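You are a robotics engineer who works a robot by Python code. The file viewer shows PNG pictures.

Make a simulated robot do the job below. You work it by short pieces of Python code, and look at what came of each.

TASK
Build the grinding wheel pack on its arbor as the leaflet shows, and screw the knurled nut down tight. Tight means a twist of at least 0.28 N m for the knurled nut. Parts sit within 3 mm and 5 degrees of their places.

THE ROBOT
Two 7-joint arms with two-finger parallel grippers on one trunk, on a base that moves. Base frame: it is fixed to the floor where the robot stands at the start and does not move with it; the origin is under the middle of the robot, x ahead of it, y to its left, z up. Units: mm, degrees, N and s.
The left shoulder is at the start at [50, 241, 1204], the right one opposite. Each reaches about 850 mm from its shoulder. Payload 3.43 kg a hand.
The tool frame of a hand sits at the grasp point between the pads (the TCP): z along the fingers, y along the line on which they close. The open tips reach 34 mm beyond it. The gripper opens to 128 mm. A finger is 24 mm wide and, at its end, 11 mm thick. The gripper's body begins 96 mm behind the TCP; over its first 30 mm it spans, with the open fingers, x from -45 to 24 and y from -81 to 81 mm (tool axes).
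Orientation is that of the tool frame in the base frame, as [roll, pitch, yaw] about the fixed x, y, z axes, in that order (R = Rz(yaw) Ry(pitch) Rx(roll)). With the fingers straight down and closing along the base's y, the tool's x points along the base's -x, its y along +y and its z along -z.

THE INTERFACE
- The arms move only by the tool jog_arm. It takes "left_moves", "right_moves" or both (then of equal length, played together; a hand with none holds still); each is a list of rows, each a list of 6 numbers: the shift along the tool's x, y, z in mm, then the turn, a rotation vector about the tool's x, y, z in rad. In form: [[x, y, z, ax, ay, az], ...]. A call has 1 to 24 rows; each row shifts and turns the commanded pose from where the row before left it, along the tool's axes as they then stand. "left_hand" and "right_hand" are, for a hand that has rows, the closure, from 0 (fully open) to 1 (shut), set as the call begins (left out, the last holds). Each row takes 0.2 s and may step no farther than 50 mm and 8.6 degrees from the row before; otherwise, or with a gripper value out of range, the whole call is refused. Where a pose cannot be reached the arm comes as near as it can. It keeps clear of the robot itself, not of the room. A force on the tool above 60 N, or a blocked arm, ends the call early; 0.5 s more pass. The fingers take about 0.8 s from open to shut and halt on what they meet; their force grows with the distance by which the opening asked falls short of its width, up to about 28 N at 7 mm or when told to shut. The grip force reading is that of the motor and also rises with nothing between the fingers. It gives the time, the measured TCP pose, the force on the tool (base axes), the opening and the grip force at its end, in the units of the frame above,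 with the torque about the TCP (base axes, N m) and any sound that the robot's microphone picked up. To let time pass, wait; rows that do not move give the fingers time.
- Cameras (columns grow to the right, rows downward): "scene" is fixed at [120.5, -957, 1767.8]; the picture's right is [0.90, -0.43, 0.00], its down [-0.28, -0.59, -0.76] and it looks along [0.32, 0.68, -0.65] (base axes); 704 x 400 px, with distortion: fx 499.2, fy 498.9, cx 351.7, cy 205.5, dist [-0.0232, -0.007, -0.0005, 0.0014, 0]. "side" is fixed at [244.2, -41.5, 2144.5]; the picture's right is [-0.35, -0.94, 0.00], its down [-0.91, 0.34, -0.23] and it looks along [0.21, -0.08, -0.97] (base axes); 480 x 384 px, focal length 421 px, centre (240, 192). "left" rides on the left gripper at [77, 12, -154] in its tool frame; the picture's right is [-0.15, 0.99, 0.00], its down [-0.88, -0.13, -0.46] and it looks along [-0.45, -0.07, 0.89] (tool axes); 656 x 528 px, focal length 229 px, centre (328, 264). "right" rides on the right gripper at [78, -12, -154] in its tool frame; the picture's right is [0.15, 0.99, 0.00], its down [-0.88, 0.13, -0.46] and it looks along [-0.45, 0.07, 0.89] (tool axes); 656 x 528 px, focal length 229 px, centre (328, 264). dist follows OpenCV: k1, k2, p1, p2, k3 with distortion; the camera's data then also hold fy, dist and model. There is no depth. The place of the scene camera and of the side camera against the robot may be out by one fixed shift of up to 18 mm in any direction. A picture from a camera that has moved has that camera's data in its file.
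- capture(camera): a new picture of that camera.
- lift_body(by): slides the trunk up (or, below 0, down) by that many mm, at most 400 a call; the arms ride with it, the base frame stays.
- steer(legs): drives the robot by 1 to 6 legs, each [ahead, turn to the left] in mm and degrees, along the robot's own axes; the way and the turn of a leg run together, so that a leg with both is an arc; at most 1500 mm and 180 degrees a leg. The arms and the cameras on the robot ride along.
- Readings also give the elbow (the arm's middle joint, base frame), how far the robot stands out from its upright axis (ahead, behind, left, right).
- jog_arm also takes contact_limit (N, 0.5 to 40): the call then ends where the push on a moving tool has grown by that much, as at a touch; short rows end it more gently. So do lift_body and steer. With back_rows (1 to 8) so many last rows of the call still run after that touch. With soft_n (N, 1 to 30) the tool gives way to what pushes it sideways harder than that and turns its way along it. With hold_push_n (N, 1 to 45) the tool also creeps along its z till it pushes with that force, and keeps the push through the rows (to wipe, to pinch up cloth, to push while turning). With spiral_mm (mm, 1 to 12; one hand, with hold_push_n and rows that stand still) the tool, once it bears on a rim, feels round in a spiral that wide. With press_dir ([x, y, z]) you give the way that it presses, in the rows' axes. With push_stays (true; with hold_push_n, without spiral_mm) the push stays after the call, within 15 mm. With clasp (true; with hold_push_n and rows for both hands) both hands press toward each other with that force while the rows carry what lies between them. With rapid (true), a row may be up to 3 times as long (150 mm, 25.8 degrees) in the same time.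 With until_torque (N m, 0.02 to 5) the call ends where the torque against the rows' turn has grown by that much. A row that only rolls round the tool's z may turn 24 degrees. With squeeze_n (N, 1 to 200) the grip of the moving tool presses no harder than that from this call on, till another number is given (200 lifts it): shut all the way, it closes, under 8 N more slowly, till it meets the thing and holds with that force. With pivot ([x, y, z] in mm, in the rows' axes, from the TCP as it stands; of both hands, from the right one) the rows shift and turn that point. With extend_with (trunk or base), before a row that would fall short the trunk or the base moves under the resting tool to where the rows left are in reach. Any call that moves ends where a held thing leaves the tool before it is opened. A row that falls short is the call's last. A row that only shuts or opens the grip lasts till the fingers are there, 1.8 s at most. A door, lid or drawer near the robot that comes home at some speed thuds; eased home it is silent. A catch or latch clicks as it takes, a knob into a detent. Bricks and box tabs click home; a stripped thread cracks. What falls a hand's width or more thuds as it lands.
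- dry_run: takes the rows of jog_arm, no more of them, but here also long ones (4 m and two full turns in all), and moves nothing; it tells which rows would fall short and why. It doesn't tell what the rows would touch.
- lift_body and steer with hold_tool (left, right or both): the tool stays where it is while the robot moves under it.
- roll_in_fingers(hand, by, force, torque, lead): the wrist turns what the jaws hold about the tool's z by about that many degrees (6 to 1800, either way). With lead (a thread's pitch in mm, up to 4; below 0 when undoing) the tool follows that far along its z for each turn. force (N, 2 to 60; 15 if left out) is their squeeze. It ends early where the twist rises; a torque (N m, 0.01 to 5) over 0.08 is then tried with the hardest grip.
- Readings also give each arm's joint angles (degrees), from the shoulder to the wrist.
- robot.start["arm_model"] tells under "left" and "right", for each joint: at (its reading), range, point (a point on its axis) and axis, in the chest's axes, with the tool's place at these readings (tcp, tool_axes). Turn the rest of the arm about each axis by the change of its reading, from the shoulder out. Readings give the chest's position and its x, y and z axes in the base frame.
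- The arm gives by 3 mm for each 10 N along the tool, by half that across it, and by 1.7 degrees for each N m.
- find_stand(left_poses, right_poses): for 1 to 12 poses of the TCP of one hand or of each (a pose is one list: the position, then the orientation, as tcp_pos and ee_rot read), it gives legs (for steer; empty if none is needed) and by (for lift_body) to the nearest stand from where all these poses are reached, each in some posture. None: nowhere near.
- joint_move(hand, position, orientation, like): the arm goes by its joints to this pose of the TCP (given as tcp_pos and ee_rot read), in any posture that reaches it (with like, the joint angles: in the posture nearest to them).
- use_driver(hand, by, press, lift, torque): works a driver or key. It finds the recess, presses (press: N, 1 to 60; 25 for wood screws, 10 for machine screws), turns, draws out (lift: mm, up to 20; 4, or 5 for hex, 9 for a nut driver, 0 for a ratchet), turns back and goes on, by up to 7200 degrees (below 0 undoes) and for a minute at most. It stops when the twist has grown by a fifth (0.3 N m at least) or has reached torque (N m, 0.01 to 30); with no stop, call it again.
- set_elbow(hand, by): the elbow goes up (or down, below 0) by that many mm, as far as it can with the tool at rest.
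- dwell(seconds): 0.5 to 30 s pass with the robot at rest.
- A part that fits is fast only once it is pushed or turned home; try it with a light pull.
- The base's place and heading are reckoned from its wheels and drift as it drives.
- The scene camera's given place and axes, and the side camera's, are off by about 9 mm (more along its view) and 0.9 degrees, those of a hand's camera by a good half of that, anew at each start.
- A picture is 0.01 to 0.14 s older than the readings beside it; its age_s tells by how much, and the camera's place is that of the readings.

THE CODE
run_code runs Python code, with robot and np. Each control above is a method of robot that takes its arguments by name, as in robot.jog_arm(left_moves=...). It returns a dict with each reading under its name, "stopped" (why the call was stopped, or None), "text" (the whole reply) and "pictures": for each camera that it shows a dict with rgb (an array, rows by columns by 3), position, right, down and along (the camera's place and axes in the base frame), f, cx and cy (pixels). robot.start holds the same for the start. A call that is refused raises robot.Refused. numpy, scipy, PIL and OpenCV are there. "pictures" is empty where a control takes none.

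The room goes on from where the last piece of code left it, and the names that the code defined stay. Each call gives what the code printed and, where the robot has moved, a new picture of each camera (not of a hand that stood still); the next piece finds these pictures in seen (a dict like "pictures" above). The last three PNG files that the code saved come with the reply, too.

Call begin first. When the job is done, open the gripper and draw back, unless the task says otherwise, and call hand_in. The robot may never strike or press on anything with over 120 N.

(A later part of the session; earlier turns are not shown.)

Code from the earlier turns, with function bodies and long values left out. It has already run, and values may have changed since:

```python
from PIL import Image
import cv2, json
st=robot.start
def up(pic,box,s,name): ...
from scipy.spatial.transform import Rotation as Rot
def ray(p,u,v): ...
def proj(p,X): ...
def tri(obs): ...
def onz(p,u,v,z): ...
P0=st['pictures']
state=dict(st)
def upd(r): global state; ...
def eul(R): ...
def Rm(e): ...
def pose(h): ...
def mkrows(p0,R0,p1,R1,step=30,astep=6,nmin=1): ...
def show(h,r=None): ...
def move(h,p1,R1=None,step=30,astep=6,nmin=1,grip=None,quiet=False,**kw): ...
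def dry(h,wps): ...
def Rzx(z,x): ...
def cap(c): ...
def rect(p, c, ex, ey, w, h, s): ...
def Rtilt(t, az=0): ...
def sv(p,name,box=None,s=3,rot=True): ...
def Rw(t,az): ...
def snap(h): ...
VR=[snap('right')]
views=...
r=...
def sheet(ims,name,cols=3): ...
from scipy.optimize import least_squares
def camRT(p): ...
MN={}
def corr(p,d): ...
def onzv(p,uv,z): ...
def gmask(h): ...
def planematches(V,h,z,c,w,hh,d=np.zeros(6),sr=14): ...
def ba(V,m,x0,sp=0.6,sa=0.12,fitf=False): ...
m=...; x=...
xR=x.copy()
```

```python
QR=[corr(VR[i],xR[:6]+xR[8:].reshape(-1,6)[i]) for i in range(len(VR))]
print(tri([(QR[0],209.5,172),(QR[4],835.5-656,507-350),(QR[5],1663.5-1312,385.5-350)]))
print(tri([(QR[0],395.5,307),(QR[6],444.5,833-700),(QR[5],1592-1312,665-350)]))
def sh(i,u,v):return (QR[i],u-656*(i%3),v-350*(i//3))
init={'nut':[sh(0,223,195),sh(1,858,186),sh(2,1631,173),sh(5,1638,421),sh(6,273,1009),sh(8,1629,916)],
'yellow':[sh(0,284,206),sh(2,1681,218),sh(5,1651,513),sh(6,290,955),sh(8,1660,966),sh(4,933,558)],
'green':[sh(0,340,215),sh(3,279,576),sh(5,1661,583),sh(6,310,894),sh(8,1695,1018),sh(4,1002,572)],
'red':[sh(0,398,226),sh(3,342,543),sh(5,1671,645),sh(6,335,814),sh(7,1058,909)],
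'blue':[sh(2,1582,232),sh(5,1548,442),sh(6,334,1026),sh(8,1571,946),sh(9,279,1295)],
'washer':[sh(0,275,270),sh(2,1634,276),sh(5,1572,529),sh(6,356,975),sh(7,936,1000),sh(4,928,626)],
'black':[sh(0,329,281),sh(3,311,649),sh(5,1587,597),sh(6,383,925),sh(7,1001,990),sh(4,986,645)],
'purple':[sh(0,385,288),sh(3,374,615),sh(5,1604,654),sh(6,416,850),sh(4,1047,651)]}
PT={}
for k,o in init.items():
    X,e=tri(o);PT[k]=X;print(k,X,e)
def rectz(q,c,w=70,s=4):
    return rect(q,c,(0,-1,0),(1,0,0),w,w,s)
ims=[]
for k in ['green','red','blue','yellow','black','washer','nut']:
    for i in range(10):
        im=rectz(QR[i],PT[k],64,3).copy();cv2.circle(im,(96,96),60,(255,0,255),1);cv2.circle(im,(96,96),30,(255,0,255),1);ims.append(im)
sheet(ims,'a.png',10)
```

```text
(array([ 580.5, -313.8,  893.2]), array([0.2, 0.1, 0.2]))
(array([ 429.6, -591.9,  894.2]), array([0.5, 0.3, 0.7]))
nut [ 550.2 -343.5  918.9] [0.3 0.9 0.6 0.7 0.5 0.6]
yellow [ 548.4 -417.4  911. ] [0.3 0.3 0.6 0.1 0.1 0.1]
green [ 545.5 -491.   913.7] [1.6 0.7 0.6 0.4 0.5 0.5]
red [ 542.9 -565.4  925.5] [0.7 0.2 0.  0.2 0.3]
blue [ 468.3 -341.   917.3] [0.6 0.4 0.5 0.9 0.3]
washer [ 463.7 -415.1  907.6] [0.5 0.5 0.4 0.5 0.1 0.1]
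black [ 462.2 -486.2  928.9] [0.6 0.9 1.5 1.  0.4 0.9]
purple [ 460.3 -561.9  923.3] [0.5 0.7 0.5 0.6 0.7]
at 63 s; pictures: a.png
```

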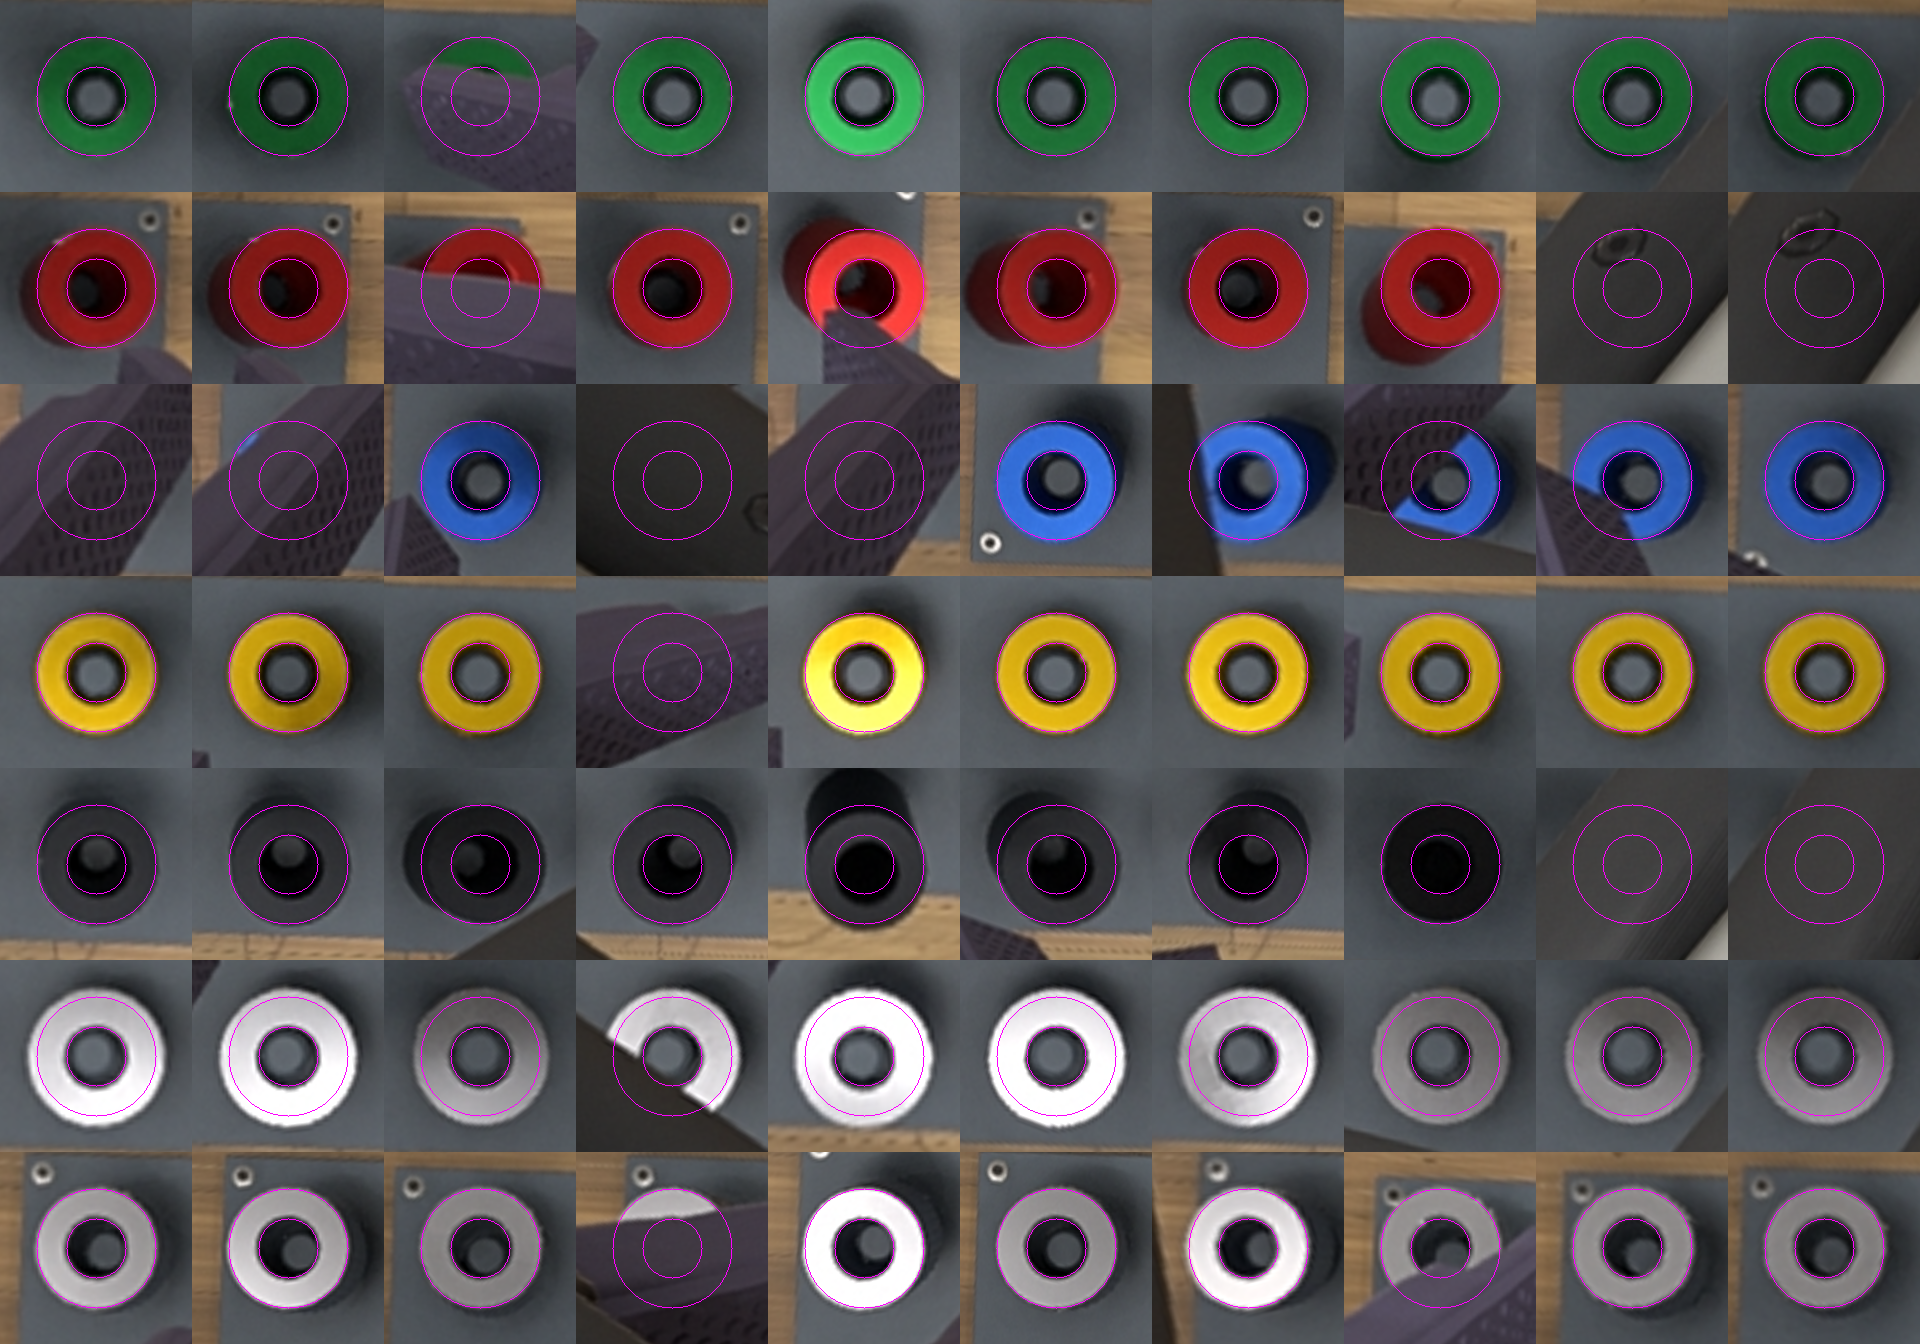

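```python
AM=st['arm_model']
def fk(h,q,chest=None):
    a=AM[h];R=np.eye(3);t=np.zeros(3);pts=[]
    for i in range(7):
        pt=np.array(a['point'][i]);ax=np.array(a['axis'][i]);ax=ax/np.linalg.norm(ax)
        pts.append(R@pt+t)
        Ri=Rot.from_rotvec(ax*np.radians(q[i]-a['at'][i])).as_matrix()
        t=t+R@(pt-Ri@pt);R=R@Ri
    C=np.array(state['chest axes']).T;c=np.array(state['chest position'])
    return C@(R@np.array(a['tcp'])+t)+c,C@R@np.array(a['tool_axes']).T,np.array(pts)@C.T+c
p,R,pts=fk('right',state['right_joint angles']);print(p,eul(R),pts[3],pose('right')[0],state['right_ee_rot'],state['right_elbow'])
def iks(h,p,R,n=25,seed=0,q0=None):
    lo,hi=np.array(AM[h]['range']).T;rng=np.random.default_rng(seed);out=[]
    for k in range(n):
        qs=rng.uniform(lo+5,hi-5) if q0 is None else np.clip(np.array(q0)+rng.normal(0,20,7),lo+1,hi-1)
        def f(q):
            a,b,_=fk(h,q);return np.r_[a-p,np.degrees(Rot.from_matrix(b.T@R).as_rotvec())*4]
        s=least_squares(f,qs,bounds=(lo,hi),max_nfev=40)
        if s.cost<0.5:out.append((min((s.x-lo).min(),(hi-s.x).min()),s.x,fk(h,s.x)[2][3]))
    out.sort(key=lambda a:-a[0]);return out
r=move('right',[540,-450,1040],Rw(20,10))
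print(r['text'])
```

```text
[ 491.9 -399.4 1037.5] [179.2 -36.7  54.8] [ 213.3 -579.6 1445.9] [ 490.9 -399.  1036.9] [179.2, -36.6, 54.8] [213.7, -579.2, 1446.1]
right t=63.7 pos [ 493.2 -401.7 1035.3] rot [180.  -36.7  51.7] F [0.1 0.5 0.9] T [0.01, -0.03, 0.02] w 128.0 gf 0.0 stop None
clock: 63.7
left_tcp_pos: [411.8, 25.3, 1160.9]
left_ee_rot: [-179.7, 0.1, 178.3]
left_ft_force: [0.2, -0.2, 0.5]
left_wrist_torque: [-0.01, 0.02, 0.03]
left_grip_width: 127.9
left_finger_force: 0.1
left_joint angles: [146.2, 47.6, -117.4, 118.2, -50.8, 89.2, -118.8]
left_elbow: [260.3, 290.1, 1388.4]
right_tcp_pos: [493.2, -401.7, 1035.3]
right_ee_rot: [180.0, -36.7, 51.7]
right_ft_force: [0.1, 0.5, 0.9]
right_wrist_torque: [0.01, -0.03, 0.02]
right_grip_width: 128.0
right_finger_force: 0.0
right_joint angles: [-19.5, 146.8, -3.9, 125.9, -162.4, -17.9, 90.8]
right_elbow: [214.3, -580.3, 1442.1]
right hand out of reach, approached as far as the arm can: row 1 (row 1: joint 2, 5 at its end (1 is at the shoulder); short by 5.0 mm and 3.0 degrees)
right joints allow a turn about the tool's z of: [80.0, -260.0]
trunk travel left (down, up): [-379.0, 23.0]
robot x, y, heading: [69.2, -161.5, -1.7]
stands out: [509.0, 280.0, 526.0, 480.0]
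chest position: [68.7, -166.2, 1207.5]
chest axes: [[0.9996, -0.027, 0.0], [0.027, 0.9996, 0.0002], [-0.0001, -0.0002, 1.0]]
at 64 s; pictures: scene, right, side
```

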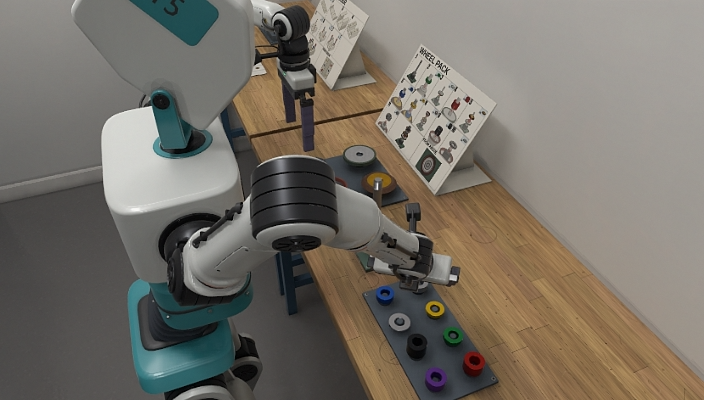

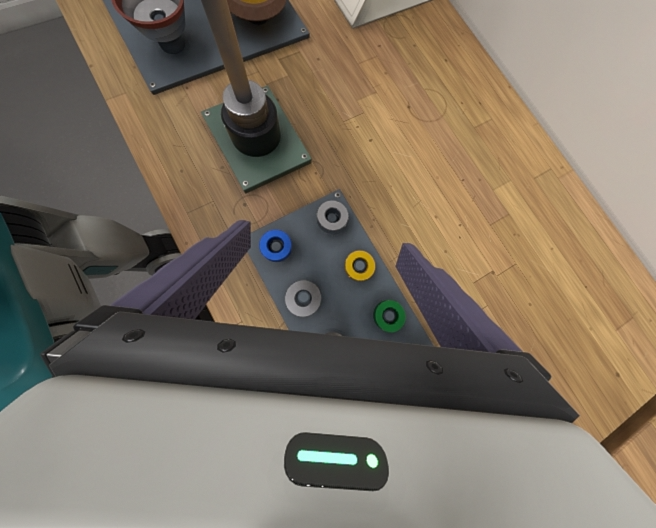

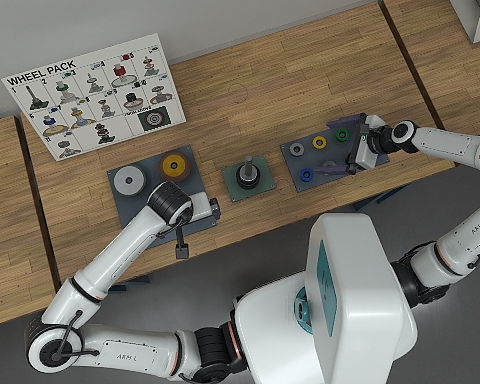

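```python
for nm,p,R in [('tray',[540,-450,1040],Rw(20,10)),('green',[540,-491,935],Rw(20,10)),('blue',[462,-341,940],Rw(20,10)),('arbortop',[520,-175,1130],Rw(20,10)),('arborlow',[520,-175,980],Rw(20,10)),('nut',[527,-175,1110],Rw(0,10))]:
    print(nm)
    for mg,q,e in iks('right',np.array(p,float),R,14)[:5]:print('  ',round(mg),q,e)
```

```text
tray
   21 [  70.5   59.9  -55.8  116.1   75.5  -94.3 -141.2] [ 268.9 -672.8 1161.4]
   20 [-39.9 126.8  38.4 116.1 -81.3  56.   40.7] [ 243.  -653.  1347.6]
   17 [-49.  121.6  50.8 116.1 -86.2  63.5  41.6] [ 246.  -668.2 1313.2]
   15 [-51.  120.8  53.4 116.1 -87.1  64.9  41.7] [ 246.6 -670.5 1306.5]
   2 [  49.9   45.4  -26.6  116.1 -117.8  112.5   31.5] [ 289.2 -627.9 1076.9]
green
   30 [  43.8   62.8  -43.8  114.2 -116.4   83.4   29.8] [ 222.  -680.9 1106.2]
   30 [  53.3   66.2  -56.   114.2 -113.4   78.4   32.1] [ 223.7 -688.7 1132.6]
   27 [ 106.8   67.1 -119.8  114.2 -102.8   58.2   39.2] [ 238.4 -690.9 1237.4]
   26 [  36.3   58.1  -33.2  114.2 -120.    88.8   26.9] [ 221.2 -669.  1077.8]
   0 [ -65.9  115.    51.1  114.2 -101.    54.6   40.1] [ 242.1 -686.7 1255.2]
blue
   7 [  38.7   39.2  -44.2  133.2 -133.2  108.1   52.5] [ 274.1 -598.2 1022.1]
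   7 [ -59.3  139.5   45.6  133.1 -111.3   53.5   84.7] [ 324.6 -605.  1320.5]
   0 [-65.7 135.8  52.8 133.1  67.6 -59.6 -97.7] [ 324.  -619.3 1292.6]
   0 [  31.2   31.9  -35.3  133.1 -139.9  114.9   44.8] [ 261.7 -566.5  985.6]
   0 [ -65.9  135.6   53.1  133.1 -112.4   59.8   82.2] [ 323.9 -619.8 1291.6]
arbortop
   20 [ 147.3    5.  -127.4  100.6  -50.4   53.5   59.2] [ 289.7 -424.6 1461.9]
   0 [  86.5    8.9  -59.2  100.7   70.5 -115.  -110.3] [ 420.2 -447.8 1198.9]
arborlow
   16 [  74.9   15.3  -75.5  107.  -120.9   98.8   73. ] [ 405.3 -479.5 1132.9]
   9 [  66.8   12.6  -67.1  107.    51.9 -105.8 -111.9] [ 395.5 -465.9 1093.7]
nut
   0 [ 145.9  -11.7 -146.9   79.1  -10.4   66.5   26.3] [ 297.  -339.7 1447.5]
at 64 s; pictures: none, as the robot has not moved
```

```python
def scan(h,p,R,q0,zs):
    lo,hi=np.array(AM[h]['range']).T;q=np.array(q0,float)
    for z in zs:
        def f(q):
            a,b,P=fk(h,q);return np.r_[a-p,np.degrees(Rot.from_matrix(b.T@R).as_rotvec())*4,(P[3,2]-z)*0.3]
        s=least_squares(f,q,max_nfev=40)
        if s.cost<1:q=s.x;print('   ',z,round(min((q-lo).min(),(hi-q).min())),q,fk(h,q)[2][3])
for nm,p,R in [('tray',[540,-450,1040],Rw(20,10)),('blue',[462,-341,940],Rw(20,20)),('arbortop',[520,-175,1130],Rw(20,20)),('arborlow',[520,-175,980],Rw(20,20)),('nut',[527,-175,1090],Rw(0,10)),('nuthi',[527,-175,1130],Rw(0,10))]:
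    print(nm);scan('right',np.array(p,float),R,[90,40,-80,110,-90,80,50],range(1150,1480,50))
```

```text
tray
    1150 18 [  66.8   58.5  -51.   116.1 -106.    96.6   38.1] [ 271.3 -669.1 1150. ]
    1200 28 [ 85.3  63.2 -73.9 116.1 -99.7  86.5  40.4] [ 261.6 -680.8 1200. ]
    1250 28 [ 107.3   63.8 -100.   116.1  -93.9   76.4   41.6] [ 253.7 -681.8 1250. ]
    1300 23 [ 126.8   60.  -123.9  116.1  -87.9   66.2   41.8] [ 247.3 -672.5 1300. ]
    1350 5 [ 140.7   52.8 -142.4  116.1  -80.9   55.5   40.6] [ 242.9 -651.7 1350. ]
    1400 -10 [ 149.6   42.5 -156.9  116.1  -71.1   43.5   36.7] [ 240.8 -615.7 1400. ]
    1450 -23 [ 155.    27.4 -170.4  116.1  -50.7   29.3   23.5] [ 243.2 -551.8 1450. ]
blue
    1150 11 [  72.1   54.5  -80.8  132.9 -117.9   81.8   56.5] [ 293.3 -654.3 1150. ]
    1200 11 [  88.8   54.5  -99.   132.9 -115.    72.8   61.1] [ 301.7 -654.6 1200. ]
    1250 11 [ 104.3   51.5 -116.1  132.9 -112.6   63.6   65.4] [ 308.7 -645.4 1250. ]
    1300 11 [ 117.3   45.8 -130.9  132.9 -110.7   53.7   70. ] [ 314.2 -625.7 1300. ]
    1350 4 [ 127.7   37.4 -143.3  132.9 -109.7   42.7   75.4] [ 317.7 -592.8 1350. ]
    1400 -7 [ 136.2   25.3 -154.5  132.9 -110.9   29.1   84. ] [ 318.2 -538.9 1400. ]
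    1450 -23 [ 145.    -2.2 -170.3  132.9 -185.5    7.3  172.6] [ 306.  -398.3 1450. ]
arbortop
    1150 -8 [  76.9    4.   -47.5  101.6 -119.4  123.    54.3] [ 417.1 -423.8 1150. ]
    1200 4 [  86.7   11.3  -59.2  101.6 -107.   111.4   59.9] [ 418.3 -460.8 1200. ]
    1250 15 [ 96.8  15.9 -70.8 101.6 -97.5 100.5  62.3] [ 410.6 -483.5 1250. ]
    1300 25 [107.5  18.3 -82.8 101.6 -88.9  89.7  63. ] [ 395.9 -494.8 1300. ]
    1350 36 [118.7  18.5 -95.5 101.6 -80.2  78.8  61.9] [ 374.3 -495.  1350. ]
    1400 38 [ 130.6   16.  -108.9  101.6  -69.7   67.2   58.6] [ 344.6 -482.1 1400. ]
    1450 23 [ 143.9    9.5 -124.2  101.6  -54.    54.    50.6] [ 302.1 -448.7 1450. ]
arborlow
    1150 23 [  78.2   18.5  -78.7  108.1 -116.7   92.    64.2] [ 404.7 -496.1 1150. ]
    1200 32 [  88.5   19.5  -89.5  108.1 -109.8   82.7   68.1] [ 408.6 -501.1 1200. ]
    1250 36 [  98.8   18.6 -100.3  108.1 -103.4   73.1   71.1] [ 406.9 -497.  1250. ]
    1300 36 [ 109.1   15.9 -111.2  108.1  -96.9   62.7   73.1] [ 399.2 -483.2 1300. ]
    1350 25 [ 119.6   10.8 -122.2  108.1  -89.1   51.    73.8] [ 383.9 -457.1 1350. ]
    1400 13 [ 130.9    1.8 -134.4  108.1  -76.8   36.3   71.2] [ 356.  -410.7 1400. ]
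nut
    1150 -12 [  76.9   -1.7  -48.3   80.8 -114.5  127.5   57.5] [ 417.1 -392.5 1150. ]
    1200 0 [ 87.    5.2 -63.5  80.8 -97.8 115.3  61.6] [ 422.2 -427.  1200. ]
    1250 11 [ 97.1   8.7 -77.6  80.8 -85.  104.3  61.9] [ 417.8 -444.6 1250. ]
    1300 21 [107.5   9.7 -91.9  80.8 -73.1  93.8  59.8] [ 406. -449. 1300.]
    1350 31 [ 118.5    7.9 -106.8   80.8  -60.    83.5   55.3] [ 386.4 -439.7 1350. ]
    1400 23 [ 130.3    2.3 -123.8   80.8  -42.6   72.9   46.7] [ 356.  -410.9 1400. ]
    1450 -7 [ 147.8  -17.7 -154.2   80.9   -0.    62.7   19.4] [ 286.1 -310.6 1445.5]
nuthi
    1150 -23 [  76.   -10.4  -34.9   77.2 -128.6  138.4   50.8] [ 411.7 -349.4 1150. ]
    1200 -9 [  86.4    0.4  -53.4   77.2 -103.5  124.5   59.9] [ 422.7 -402.9 1200. ]
    1250 2 [ 96.6   6.  -68.9  77.2 -88.2 112.6  61.2] [ 419.1 -430.5 1250. ]
    1300 13 [107.    8.5 -84.   77.2 -75.2 101.7  59.6] [ 406.8 -442.5 1300. ]
    1350 24 [118.    8.1 -99.7  77.2 -61.8  91.2  55.4] [ 386.4 -440.2 1350. ]
    1400 27 [ 130.     4.1 -117.3   77.2  -45.4   80.8   47.7] [ 355.7 -419.7 1400. ]
    1450 3 [ 146.    -9.7 -144.2   77.2  -13.2   70.    28.1] [ 297.1 -349.6 1450. ]
at 64 s; pictures: none, as the robot has not moved
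```

```python
def ik1(h,p,R,q0,z):
    def f(q):
        a,b,P=fk(h,q);return np.r_[a-p,np.degrees(Rot.from_matrix(b.T@R).as_rotvec())*4,(P[3,2]-z)*0.3]
    s=least_squares(f,q0);return s.x,s.cost
def jpath(h,q1):
    q0=np.array(state[h+'_joint angles'])
    for s in np.linspace(0,1,9):
        p,R,P=fk(h,q0+(q1-q0)*s);print(round(s,2),'tcp',p,'z',(R[:,2]*10),'wrist',P[5],'elbow',P[3])
qa,c=ik1('right',np.array([520,-560,1100.]),Rw(20,10),[-30,126,26,116,-81,56,40],1380);print(qa,c)
jpath('right',qa)
qb,c=ik1('right',np.array([520,-560,1100.]),Rw(20,10),[115,62,-110,116,-91,72,42],1300);print(qb,c)
jpath('right',qb)
```

```text
[-11.1 124.8  10.3 109.4 -62.6  57.2  12.5] 6.015140192355171e-26
0.0 tcp [ 493.5 -403.8 1035.7] z [ 3.7  4.7 -8. ] wrist [ 406.3 -514.5 1224.9] elbow [ 212.6 -582.3 1444.6]
0.12 tcp [ 547.3 -422.5 1066.4] z [ 5.7  4.1 -7.2] wrist [ 413.9 -518.9 1235.6] elbow [ 205.3 -593.9 1438.7]
0.25 tcp [ 586.2 -455.  1093.5] z [ 7.   2.9 -6.5] wrist [ 420.7 -524.  1246.9] elbow [ 198.2 -605.  1432.2]
0.38 tcp [ 608.  -494.2 1112.2] z [ 7.7  1.5 -6.2] wrist [ 426.6 -530.  1258.8] elbow [ 191.2 -615.7 1425. ]
0.5 tcp [ 613.1 -532.5 1120.5] z [ 7.7  0.2 -6.4] wrist [ 431.5 -536.8 1271.2] elbow [ 184.3 -626.1 1417.2]
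0.62 tcp [ 603.3 -562.2 1118.9] z [ 7.1 -0.7 -7. ] wrist [ 435.4 -544.6 1283.8] elbow [ 177.7 -635.9 1408.8]
0.75 tcp [ 582.2 -577.8 1111.1] z [ 6.1 -1.  -7.9] wrist [ 438.2 -553.4 1296.5] elbow [ 171.2 -645.3 1399.7]
0.88 tcp [ 553.3 -576.8 1102.7] z [ 4.8 -0.6 -8.8] wrist [ 439.9 -563.2 1309.2] elbow [ 165.1 -654.2 1390.1]
1.0 tcp [ 520. -560. 1100.] z [ 3.4  0.6 -9.4] wrist [ 440.5 -574.  1321.8] elbow [ 159.2 -662.6 1380. ]
[ 153.5   71.2 -142.8  109.4  -77.5   74.    19.2] 6.265458761246751e-26
0.0 tcp [ 493.5 -403.8 1035.7] z [ 3.7  4.7 -8. ] wrist [ 406.3 -514.5 1224.9] elbow [ 212.6 -582.3 1444.6]
0.12 tcp [ 547.2 -541.7 1125. ] z [ 7.7  2.4 -6. ] wrist [ 366.3 -598.4 1265.5] elbow [ 116.6 -624.2 1431. ]
0.25 tcp [ 537.7 -662.4 1162.5] z [ 9.  -0.2 -4.3] wrist [ 324.5 -657.3 1263.5] elbow [  46.9 -659.3 1378.9]
0.38 tcp [ 520.  -725.9 1136.5] z [ 8.9 -1.7 -4.1] wrist [ 308.9 -685.7 1234. ] elbow [  17.7 -686.6 1308.8]
0.5 tcp [ 527.5 -719.4 1084.5] z [ 8.5 -1.5 -5.1] wrist [ 327.3 -684.6 1204.6] elbow [  30.2 -705.8 1245. ]
0.62 tcp [ 550.8 -662.8 1048.7] z [ 7.8 -0.1 -6.3] wrist [ 367.4 -660.8 1197.2] elbow [  72.2 -716.6 1207.9]
0.75 tcp [ 563.7 -596.1 1042.9] z [ 6.6  1.3 -7.4] wrist [ 408.9 -625.6 1218.6] elbow [ 123.3 -719.  1208. ]
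0.88 tcp [ 553.3 -556.7 1061.5] z [ 5.   1.5 -8.5] wrist [ 435.8 -592.6 1263. ] elbow [ 161.2 -713.2 1243.1]
1.0 tcp [ 520. -560. 1100.] z [ 3.4  0.6 -9.4] wrist [ 440.5 -574.  1321.8] elbow [ 168.3 -699.8 1300. ]
at 64 s; pictures: none, as the robot has not moved
```

```python
qb,c=ik1('right',np.array([540,-540,1090.]),Rw(20,10),[115,62,-110,116,-91,72,42],1250);print(qb,c)
jpath('right',qb)
r=upd(robot.joint_move(hand='right',position=[540,-540,1090],orientation=eul(Rw(20,10)).tolist(),like=qb.tolist()))
print(r['text'])
```

```text
[114.4  72.9 -99.3 107.8 -86.9  82.8  23.7] 8.020141567613107e-26
0.0 tcp [ 493.5 -403.8 1035.7] z [ 3.7  4.7 -8. ] wrist [ 406.3 -514.5 1224.9] elbow [ 212.6 -582.3 1444.6]
0.12 tcp [ 556.2 -516.8 1117. ] z [ 7.4  2.7 -6.1] wrist [ 380.6 -580.8 1261.1] elbow [ 136.4 -622.6 1431.3]
0.25 tcp [ 563.3 -629.2 1165. ] z [ 9.   0.1 -4.4] wrist [ 351.9 -632.  1269.8] elbow [  77.9 -656.8 1391. ]
0.38 tcp [ 547.5 -707.9 1161.8] z [ 8.9 -1.9 -4.1] wrist [ 336.5 -663.9 1257.9] elbow [  46.6 -684.1 1335.1]
0.5 tcp [ 539.6 -733.5 1123.4] z [ 8.3 -2.5 -4.9] wrist [ 342.7 -674.7 1239.3] elbow [  45.9 -703.9 1277.6]
0.62 tcp [ 547.7 -707.2 1081.3] z [ 7.6 -1.8 -6.3] wrist [ 368.6 -664.9 1229. ] elbow [  72.3 -715.6 1232.5]
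0.75 tcp [ 559.4 -648.2 1059.3] z [ 6.6 -0.4 -7.5] wrist [ 404.7 -637.8 1237.2] elbow [ 116.5 -719.2 1210.4]
0.88 tcp [ 559.  -584.6 1063.7] z [ 5.1  0.6 -8.6] wrist [ 438.6 -598.7 1266.2] elbow [ 165.7 -714.4 1216.6]
1.0 tcp [ 540. -540. 1090.] z [ 3.4  0.6 -9.4] wrist [ 460.5 -554.  1311.8] elbow [ 206.  -701.6 1250. ]
clock: 68.6
left_tcp_pos: [411.9, 25.5, 1161.0]
left_ee_rot: [-179.7, 0.2, 178.3]
left_ft_force: [0.9, 0.3, 0.1]
left_wrist_torque: [-0.02, -0.03, 0.0]
left_grip_width: 127.9
left_finger_force: 0.0
left_joint angles: [146.0, 47.7, -117.1, 118.3, -51.0, 89.3, -118.6]
left_elbow: [260.3, 290.1, 1388.4]
right_tcp_pos: [540.9, -541.0, 1090.9]
right_ee_rot: [179.8, -19.9, 10.2]
right_ft_force: [-0.4, 0.5, -0.4]
right_wrist_torque: [0.01, -0.02, -0.02]
right_grip_width: 128.0
right_finger_force: 0.1
right_joint angles: [109.4, 72.9, -93.5, 107.7, -88.1, 84.4, 23.7]
right_elbow: [208.6, -700.6, 1244.7]
trunk travel left (down, up): [-379.0, 23.0]
robot x, y, heading: [69.2, -161.5, -1.7]
stands out: [519.0, 280.0, 527.0, 594.0]
chest position: [67.8, -166.1, 1207.6]
chest axes: [[0.9996, -0.027, -0.0001], [0.027, 0.9996, 0.0], [0.0001, 0.0, 1.0]]
at 69 s; pictures: scene, right, side
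```

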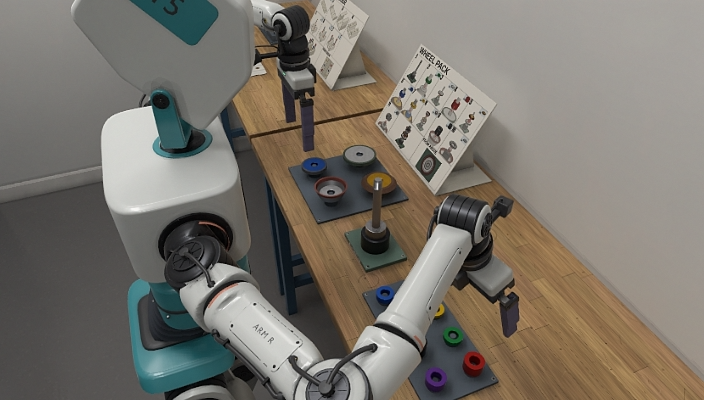

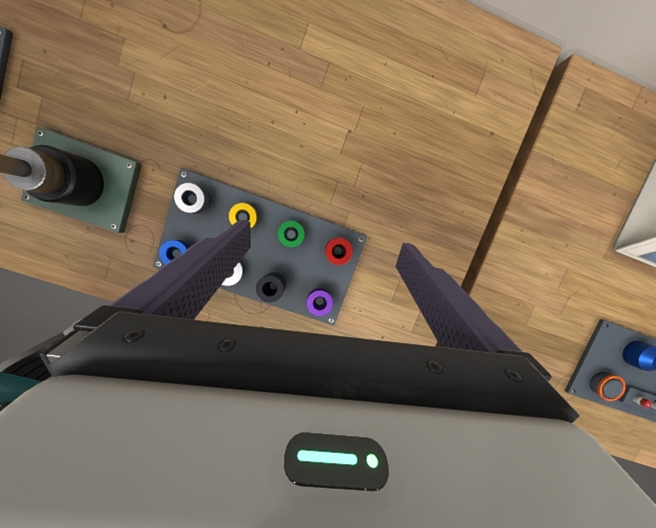

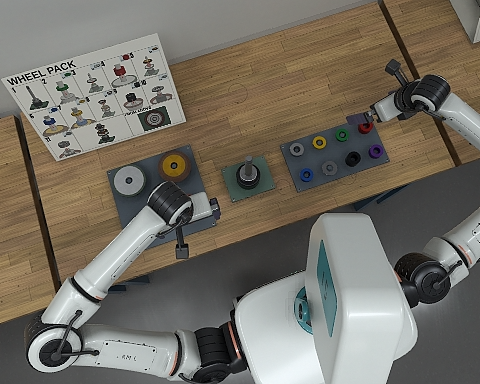

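```python
def rest(s=0.5):
    return upd(robot.dwell(seconds=s))
def snap(h,wait=0.5):
    if wait:rest(wait)
    p=dict(robot.capture(camera=h)['pictures'][h]);p['tp'],p['tR']=pose(h);p['w']=state[h+'_grip_width'];return p
def grip(h,w=None,c=None,n=6,**kw):
    if c is None:c=1-w/128
    r=upd(robot.jog_arm(**{h+'_moves':[[0]*6]*n,h+'_hand':float(c)},**kw));show(h);return r
FV=[snap('right')]
grip('right',w=40);FV.append(snap('right'))
move('right',[640,-450,945],Rw(0,10))
r=move('right',[640,-450,905],Rw(0,10),step=2,contact_limit=3)
print(r['text'][:700])
rest(0.6);show('right');FV.append(snap('right'))
move('right',[640,-450,945],Rw(20,10))
r=move('right',[640,-450,905],Rw(20,10),step=2,contact_limit=3)
rest(0.6);show('right');FV.append(snap('right'))
move('right',[640,-450,990],Rw(20,10))
sheet([cv2.resize(v['rgb'][170:350,170:490],None,fx=3,fy=3,interpolation=cv2.INTER_CUBIC) for v in FV],'a.png',2)
```

```text
right t=71.1 pos [ 541. -541. 1091.] rot [179.8 -19.9  10.2] F [-0.3  0.2 -0.7] T [0.0, 0.0, 0.0] w 39.6 gf 0.1 stop None
right t=73.5 pos [ 638.6 -447.6  943.8] rot [-179.8   -0.1    9.9] F [-0.2 -0.3  0.5] T [-0.01, -0.02, 0.0] w 39.6 gf 0.0 stop None
right t=77.7 pos [ 640.2 -451.4  914.1] rot [179.8   0.    9.8] F [ 0.5 -0.4  0.1] T [0.01, 0.03, 0.02] w 39.6 gf 0.0 stop stopped in row 19 (right hand): the force on the tool changed by as much as was asked; the commanded pose now lies on the row's line, as far along as the tool got
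clock: 77.7
left_tcp_pos: [411.8, 25.5, 1160.8]
left_ee_rot: [-179.7, 0.1, 178.3]
left_ft_force: [1.1, 0.4, -0.9]
left_wrist_torque: [0.02, -0.01, 0.01]
left_grip_width: 127.9
left_finger_force: 0.0
left_joint angles: [145.9, 47.7, -117.1, 118.3, -51.0, 89.3, -118.6]
left_elbow: [262.2, 287.0, 1384.6]
right_tcp_pos: [640.2, -451.4, 914.1]
right_ee_rot: [179.8, 0.0, 9.8]
right_ft_force: [0.5, -0.4, 0.1]
right_wrist_torque: [0.01, 0.03, 0.02]
right_grip_width: 39.6
right_finger_force: 0.0
right_joint angles: [90.0, 34.9, -101.6, 66.1, -85.4, 79.5, 19.3]
right_elbow: [373.3, -577.4, 1204.7]
right joints allow a turn about the tool's z of: [150.0, -190.0]
trunk travel left (down, up): [-379.0, 2
right t=78.3 pos [ 639.5 -449.3  913.3] rot [179.8   0.    9.8] F [ 0.6 -1.   0.1] T [0.01, -0.01, -0.01] w 39.6 gf 0.0 stop None
right t=80.0 pos [ 641.7 -450.1  945.1] rot [179.9 -20.1  10.2] F [-0.2 -0.4  0.6] T [-0.01, 0.0, -0.01] w 39.6 gf 0.0 stop None
right t=84.0 pos [ 638.8 -450.1  916.6] rot [-179.9  -19.9    9.9] F [-0.3  0.2  0.8] T [-0.02, 0.0, -0.04] w 39.6 gf 0.1 stop stopped in row 18 (right hand): the force on the tool changed by as much as was asked; the commanded pose now lies on the row's line, as far along as the tool got
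right t=84.6 pos [ 639.2 -451.9  916.6] rot [-179.8  -19.9    9.9] F [ 0.3 -0.5 -0.3] T [0.01, 0.02, 0.02] w 39.6 gf 0.2 stop None
right t=86.3 pos [ 641.3 -448.4  991.4] rot [-179.8  -19.9    9.9] F [-0.6 -0.2  0.4] T [0.0, 0.0, 0.02] w 39.6 gf 0.1 stop None
at 86 s; pictures: scene, right, side, a.png
```

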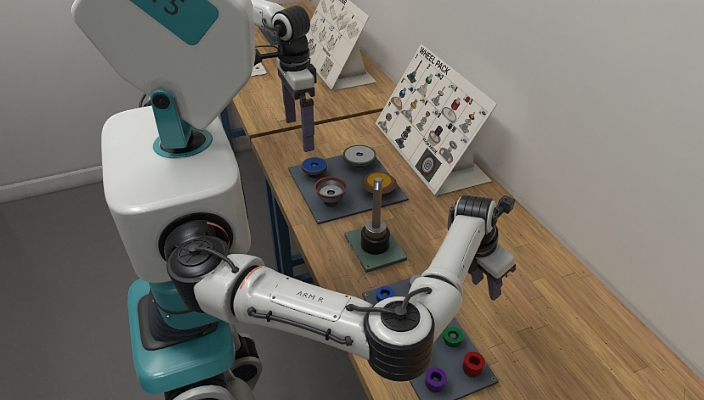

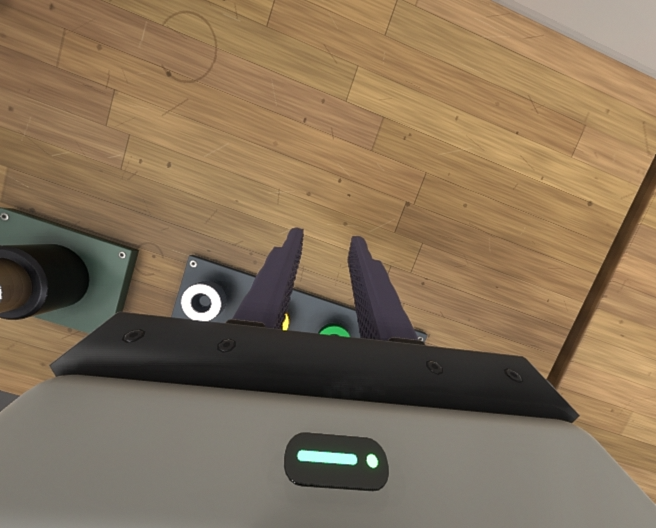

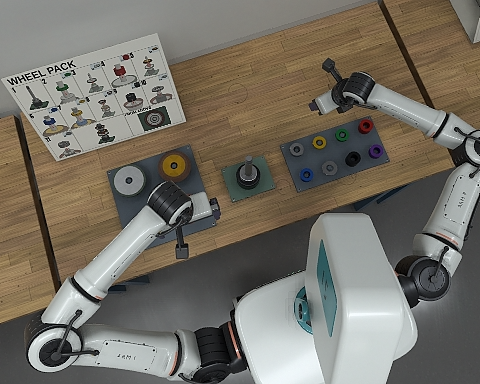

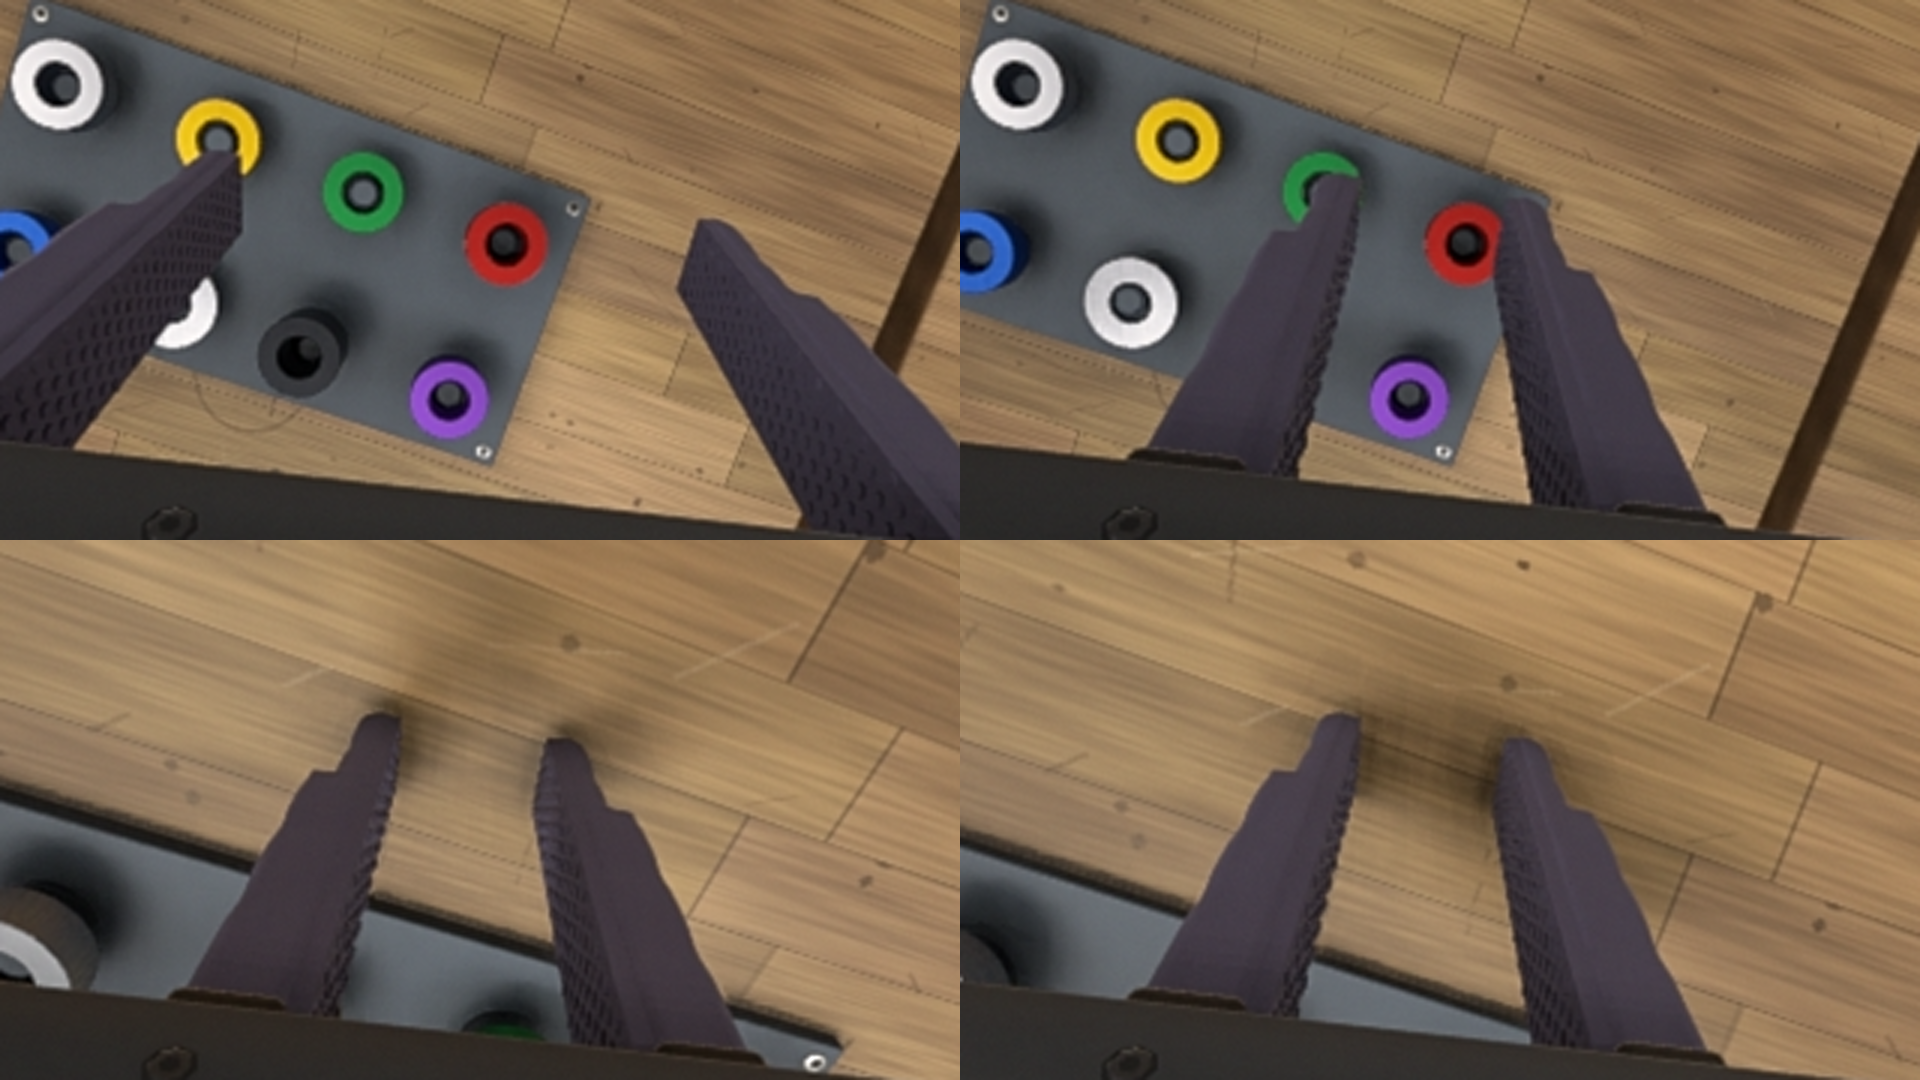

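```python
for v in FV:
    Rc,pc=camRT(v);print(v['tR'].T@(pc-v['tp']),np.round(v['tR'].T@Rc,4).T.tolist())
for h in ('right',):
    Rc,pc=camRT(FV[0]);MN[h]=(FV[0]['tR'].T@Rc,np.mean([v['tR'].T@(camRT(v)[1]-v['tp']) for v in FV],0))
def toolcam(h,d):
    R,p=MN[h];q={'position':p,'right':R[:,0],'down':R[:,1],'along':R[:,2],'f':228.8,'cx':328.,'cy':264.}
    return corr(q,d)
def ba(V,m,x0,sp=0.7,sa=0.12,z0=None,sz=0.4,extra=None):
    n=len(V);I=m[:,0].astype(int);J=m[:,1].astype(int)
    def f(x):
        d=x[:7].copy();z=x[7];e=x[8:].reshape(n,6);d[6]=0
        Q=[corr(V[i],d+np.r_[e[i],0]) for i in range(n)]
        A=np.zeros((len(m),3));B=A.copy()
        for i in range(n):
            if (I==i).any():A[I==i]=onzv(Q[i],m[I==i,2:4],z)
            if (J==i).any():B[J==i]=onzv(Q[i],m[J==i,4:6],z)
        r=(A-B)[:,:2].ravel()/0.5
        r=np.sign(r)*np.sqrt(2*(np.sqrt(1+r*r)-1))
        return np.r_[r,(e/[sp,sp,sp,sa,sa,sa]).ravel(),x[:3]/4,x[3:6]/0.6,x[6]/1,0 if z0 is None else (z-z0)/sz,[] if extra is None else extra(d[:6])]
    s=least_squares(f,np.r_[x0,np.zeros(n*6)])
    C=np.linalg.inv(s.jac.T@s.jac)
    print('n',len(m),'cost/n',round(s.cost/len(m),2),'d',s.x[:8].round(2).tolist(),'sd',np.sqrt(np.diag(C))[:8].round(2).tolist())
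    return s.x
VR2=VR+[FV[0],FV[2],FV[3]]
m,Rr=planematches(VR2,'right',xR[7],(620,-450),560,760,xR[:6],7)
x1=ba(VR2,m,xR[:8]);x2=ba(VR2,m,xR[:8],z0=880)
print(x2[8:].reshape(-1,6).round(2).tolist())
obs=np.array([(240,152),(242,232),(698,220),(678,290)])/3+170-1/3
print(obs)
for d in (np.zeros(6),x1[:6],x2[:6]):
    print(proj(toolcam('right',d),[(12,-64,34),(-12,-64,34),(12,64,34),(-12,64,34)]).ravel())
```

```text
[  76.3  -12.6 -154.7] [[0.1439, 0.9896, -0.0026], [-0.8826, 0.1272, -0.4526], [-0.4476, 0.0674, 0.8917]]
[  76.3  -12.6 -154.6] [[0.1439, 0.9896, -0.0025], [-0.8826, 0.1272, -0.4527], [-0.4476, 0.0673, 0.8917]]
[  77.   -10.8 -156. ] [[0.1473, 0.9891, -0.0005], [-0.8806, 0.1309, -0.4554], [-0.4504, 0.0676, 0.8903]]
[  78.5  -11.8 -155.5] [[0.1464, 0.9892, -0.0008], [-0.8806, 0.13, -0.4557], [-0.4507, 0.0674, 0.8902]]
n 4217 cost/n 0.2 d [2.51, 2.86, 6.11, 0.25, -0.18, 0.11, 0.0, 882.48] sd [0.37, 0.36, 1.01, 0.04, 0.04, 0.1, 1.0, 0.87]
n 4217 cost/n 0.2 d [2.34, 2.49, 7.64, 0.25, -0.19, 0.13, 0.0, 880.43] sd [0.36, 0.33, 0.82, 0.04, 0.04, 0.1, 1.0, 0.36]
[[0.34, 0.27, 0.86, -0.05, -0.07, 0.01], [-0.04, 0.59, 0.81, 0.16, -0.02, -0.0], [0.95, 0.02, -0.26, 0.05, -0.01, -0.04], [-0.24, -0.11, -1.33, 0.03, -0.0, 0.05], [-0.75, -0.84, -0.17, -0.02, -0.01, -0.05], [0.66, -1.34, -0.8, -0.11, -0.08, -0.03], [-0.19, -1.03, 0.63, 0.09, 0.06, 0.08], [-0.01, 0.2, -0.33, 0.07, 0.05, 0.08], [0.62, 0.57, 0.29, -0.11, 0.11, -0.06], [-0.36, 0.47, -0.07, -0.03, -0.02, 0.06], [-0.43, -0.26, 0.07, -0.14, -0.01, -0.02], [-0.53, 0.47, -0.02, -0.01, -0.01, -0.06], [0.05, 1.06, 0.56, 0.09, 0.0, -0.01]]
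[[249.7 220.3]
 [250.3 247. ]
 [402.3 243. ]
 [395.7 266.3]]
[255.8 222.9 255.7 248.7 401.6 243.  394.2 266.8]
[251.2 219.4 251.4 246.1 401.7 239.9 394.2 264.6]
[250.7 219.5 251.  246.4 402.5 240.1 394.9 264.9]
at 86 s; pictures: none, as the robot has not moved
```

```python
DC={'right':x2[:6].copy()}
QR=[corr(VR2[i],x2[:6]+x2[8:].reshape(-1,6)[i]) for i in range(len(VR2))]
idx={id(q):i for i,q in enumerate([o[0] for o in []])}
for k,o in init.items():
    oo=[]
    for q,u,v in o:
        i=[j for j in range(10) if q['rgb'] is VR[j]['rgb']][0];oo.append((QR[i],u,v))
    X,e=tri(oo);PT[k]=X;print(k,X,e)
print(tri([(QR[0],209.5,172),(QR[4],835.5-656,507-350),(QR[5],1663.5-1312,385.5-350)]))
r=dry('left',[([480,130,1130],Rw(0,-179)),([520,130,1110],Rw(0,-90)),([560,110,1080],Rw(15,-10))])
if 'every row' in r['text']:
    move('left',[480,130,1130],Rw(0,-179));move('left',[520,130,1110],Rw(0,-90))
    r=move('left',[560,110,1080],Rw(15,-10));print(state['left_joint angles'],state['left_elbow'])
```

```text
nut [ 550.9 -342.3  915.3] [0.3 0.9 0.6 0.7 0.6 0.7]
yellow [ 549.  -416.8  907.4] [0.3 0.3 0.6 0.2 0.  0.1]
green [ 546.2 -491.1  910.1] [1.6 0.6 0.6 0.4 0.5 0.5]
red [ 543.6 -566.1  922. ] [0.7 0.3 0.  0.2 0.3]
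blue [ 468.4 -339.7  913.6] [0.6 0.4 0.6 1.  0.2]
washer [ 463.6 -414.5  903.9] [0.5 0.5 0.5 0.6 0.1 0.1]
black [ 462.1 -486.3  925.4] [0.7 0.9 1.5 1.  0.4 0.9]
purple [ 460.2 -562.6  919.7] [0.5 0.7 0.5 0.6 0.7]
(array([ 581.4, -312.3,  889.3]), array([0.2, 0.1, 0.2]))
every row is in reach
left t=87.8 pos [ 481.1  133.7 1130.7] rot [ 180.    -0.1 -179. ] F [ 0.7 -0.4  0.3] T [0.03, -0.03, 0.01] w 127.9 gf 0.0 stop None
left t=91.2 pos [ 519.9  128.  1107.8] rot [-180.    -0.2  -90.2] F [-0.4 -0.6 -0.3] T [-0.01, -0.01, -0.02] w 127.9 gf 0.1 stop None
left t=94.4 pos [ 559.5  110.  1080.6] rot [-179.5  -15.2   -9.8] F [-0.3  0.9 -0.6] T [0.04, 0.0, 0.01] w 127.9 gf 0.1 stop None
[131.0, 57.0, -122.8, 108.3, -78.7, 74.6, 37.7] [274.8, 319.6, 1320.5]
at 94 s; pictures: scene, left, side
```

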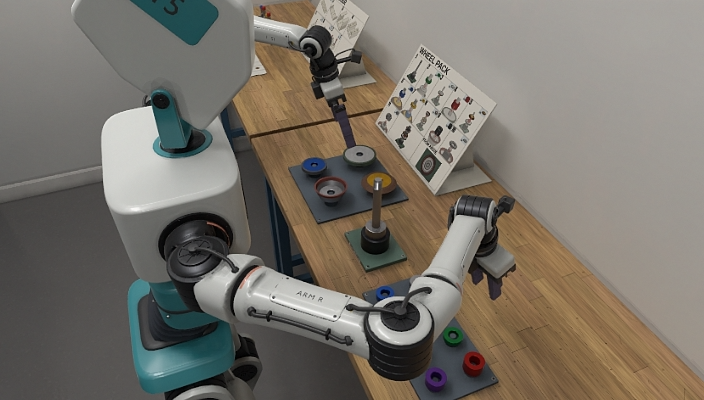

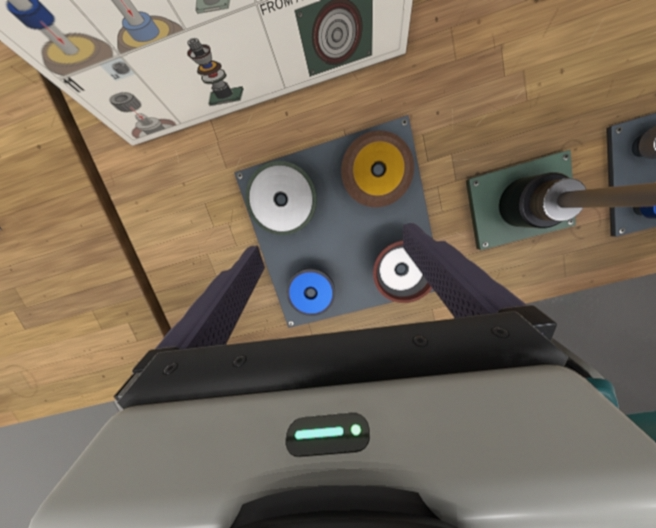

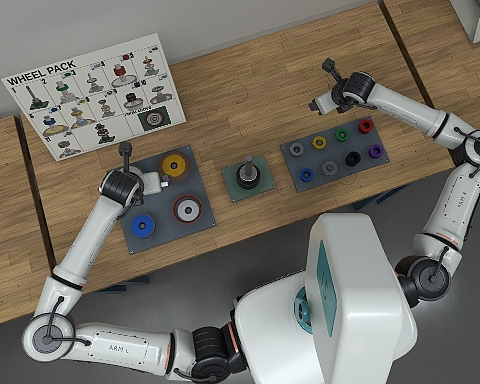

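```python
grip('right',w=70)
VA=[]
for p,t,a in [([530,-320,1070],20,30),([520,-300,1120],35,45),([530,-260,1170],20,20)]:
    r=move('right',p,Rw(t,a))
    if r['stopped'] or 'out of reach' in r['text']: print(r['text']);break
    VA.append(snap('right'));print(state['right_joint angles'])
sheet([cv2.resize(v['rgb'][:350],None,fx=1.5,fy=1.5,interpolation=cv2.INTER_CUBIC) for v in VA],'a.png',2)
```

```text
right t=96.1 pos [ 641.6 -448.6  991.6] rot [-179.9  -19.9    9.9] F [-0.1  0.6 -0.2] T [-0.03, -0.01, 0.02] w 69.9 gf 0.1 stop None
right t=98.0 pos [ 527.7 -321.6 1071.2] rot [179.8 -20.3  29.8] F [-0.9 -0.5  0.4] T [0.02, -0.01, -0.02] w 69.9 gf 0.1 stop None
[105.7, 47.5, -92.2, 115.6, -88.7, 77.8, 37.9]
right t=99.8 pos [ 520.5 -298.7 1117.5] rot [180.  -35.   45.1] F [-1.1 -0.6 -0.4] T [-0.04, 0.02, -0.03] w 69.9 gf 0.1 stop None
[104.3, 55.8, -85.2, 122.0, -87.2, 67.0, 22.9]
right t=101.8 pos [ 532.1 -259.7 1170.5] rot [179.9 -19.9  20.2] F [-0.7 -0.1 -0.6] T [0.0, 0.0, 0.01] w 69.9 gf 0.0 stop None
[115.9, 32.3, -87.4, 104.1, -80.3, 87.9, 51.8]
at 102 s; pictures: scene, right, side, a.png
```

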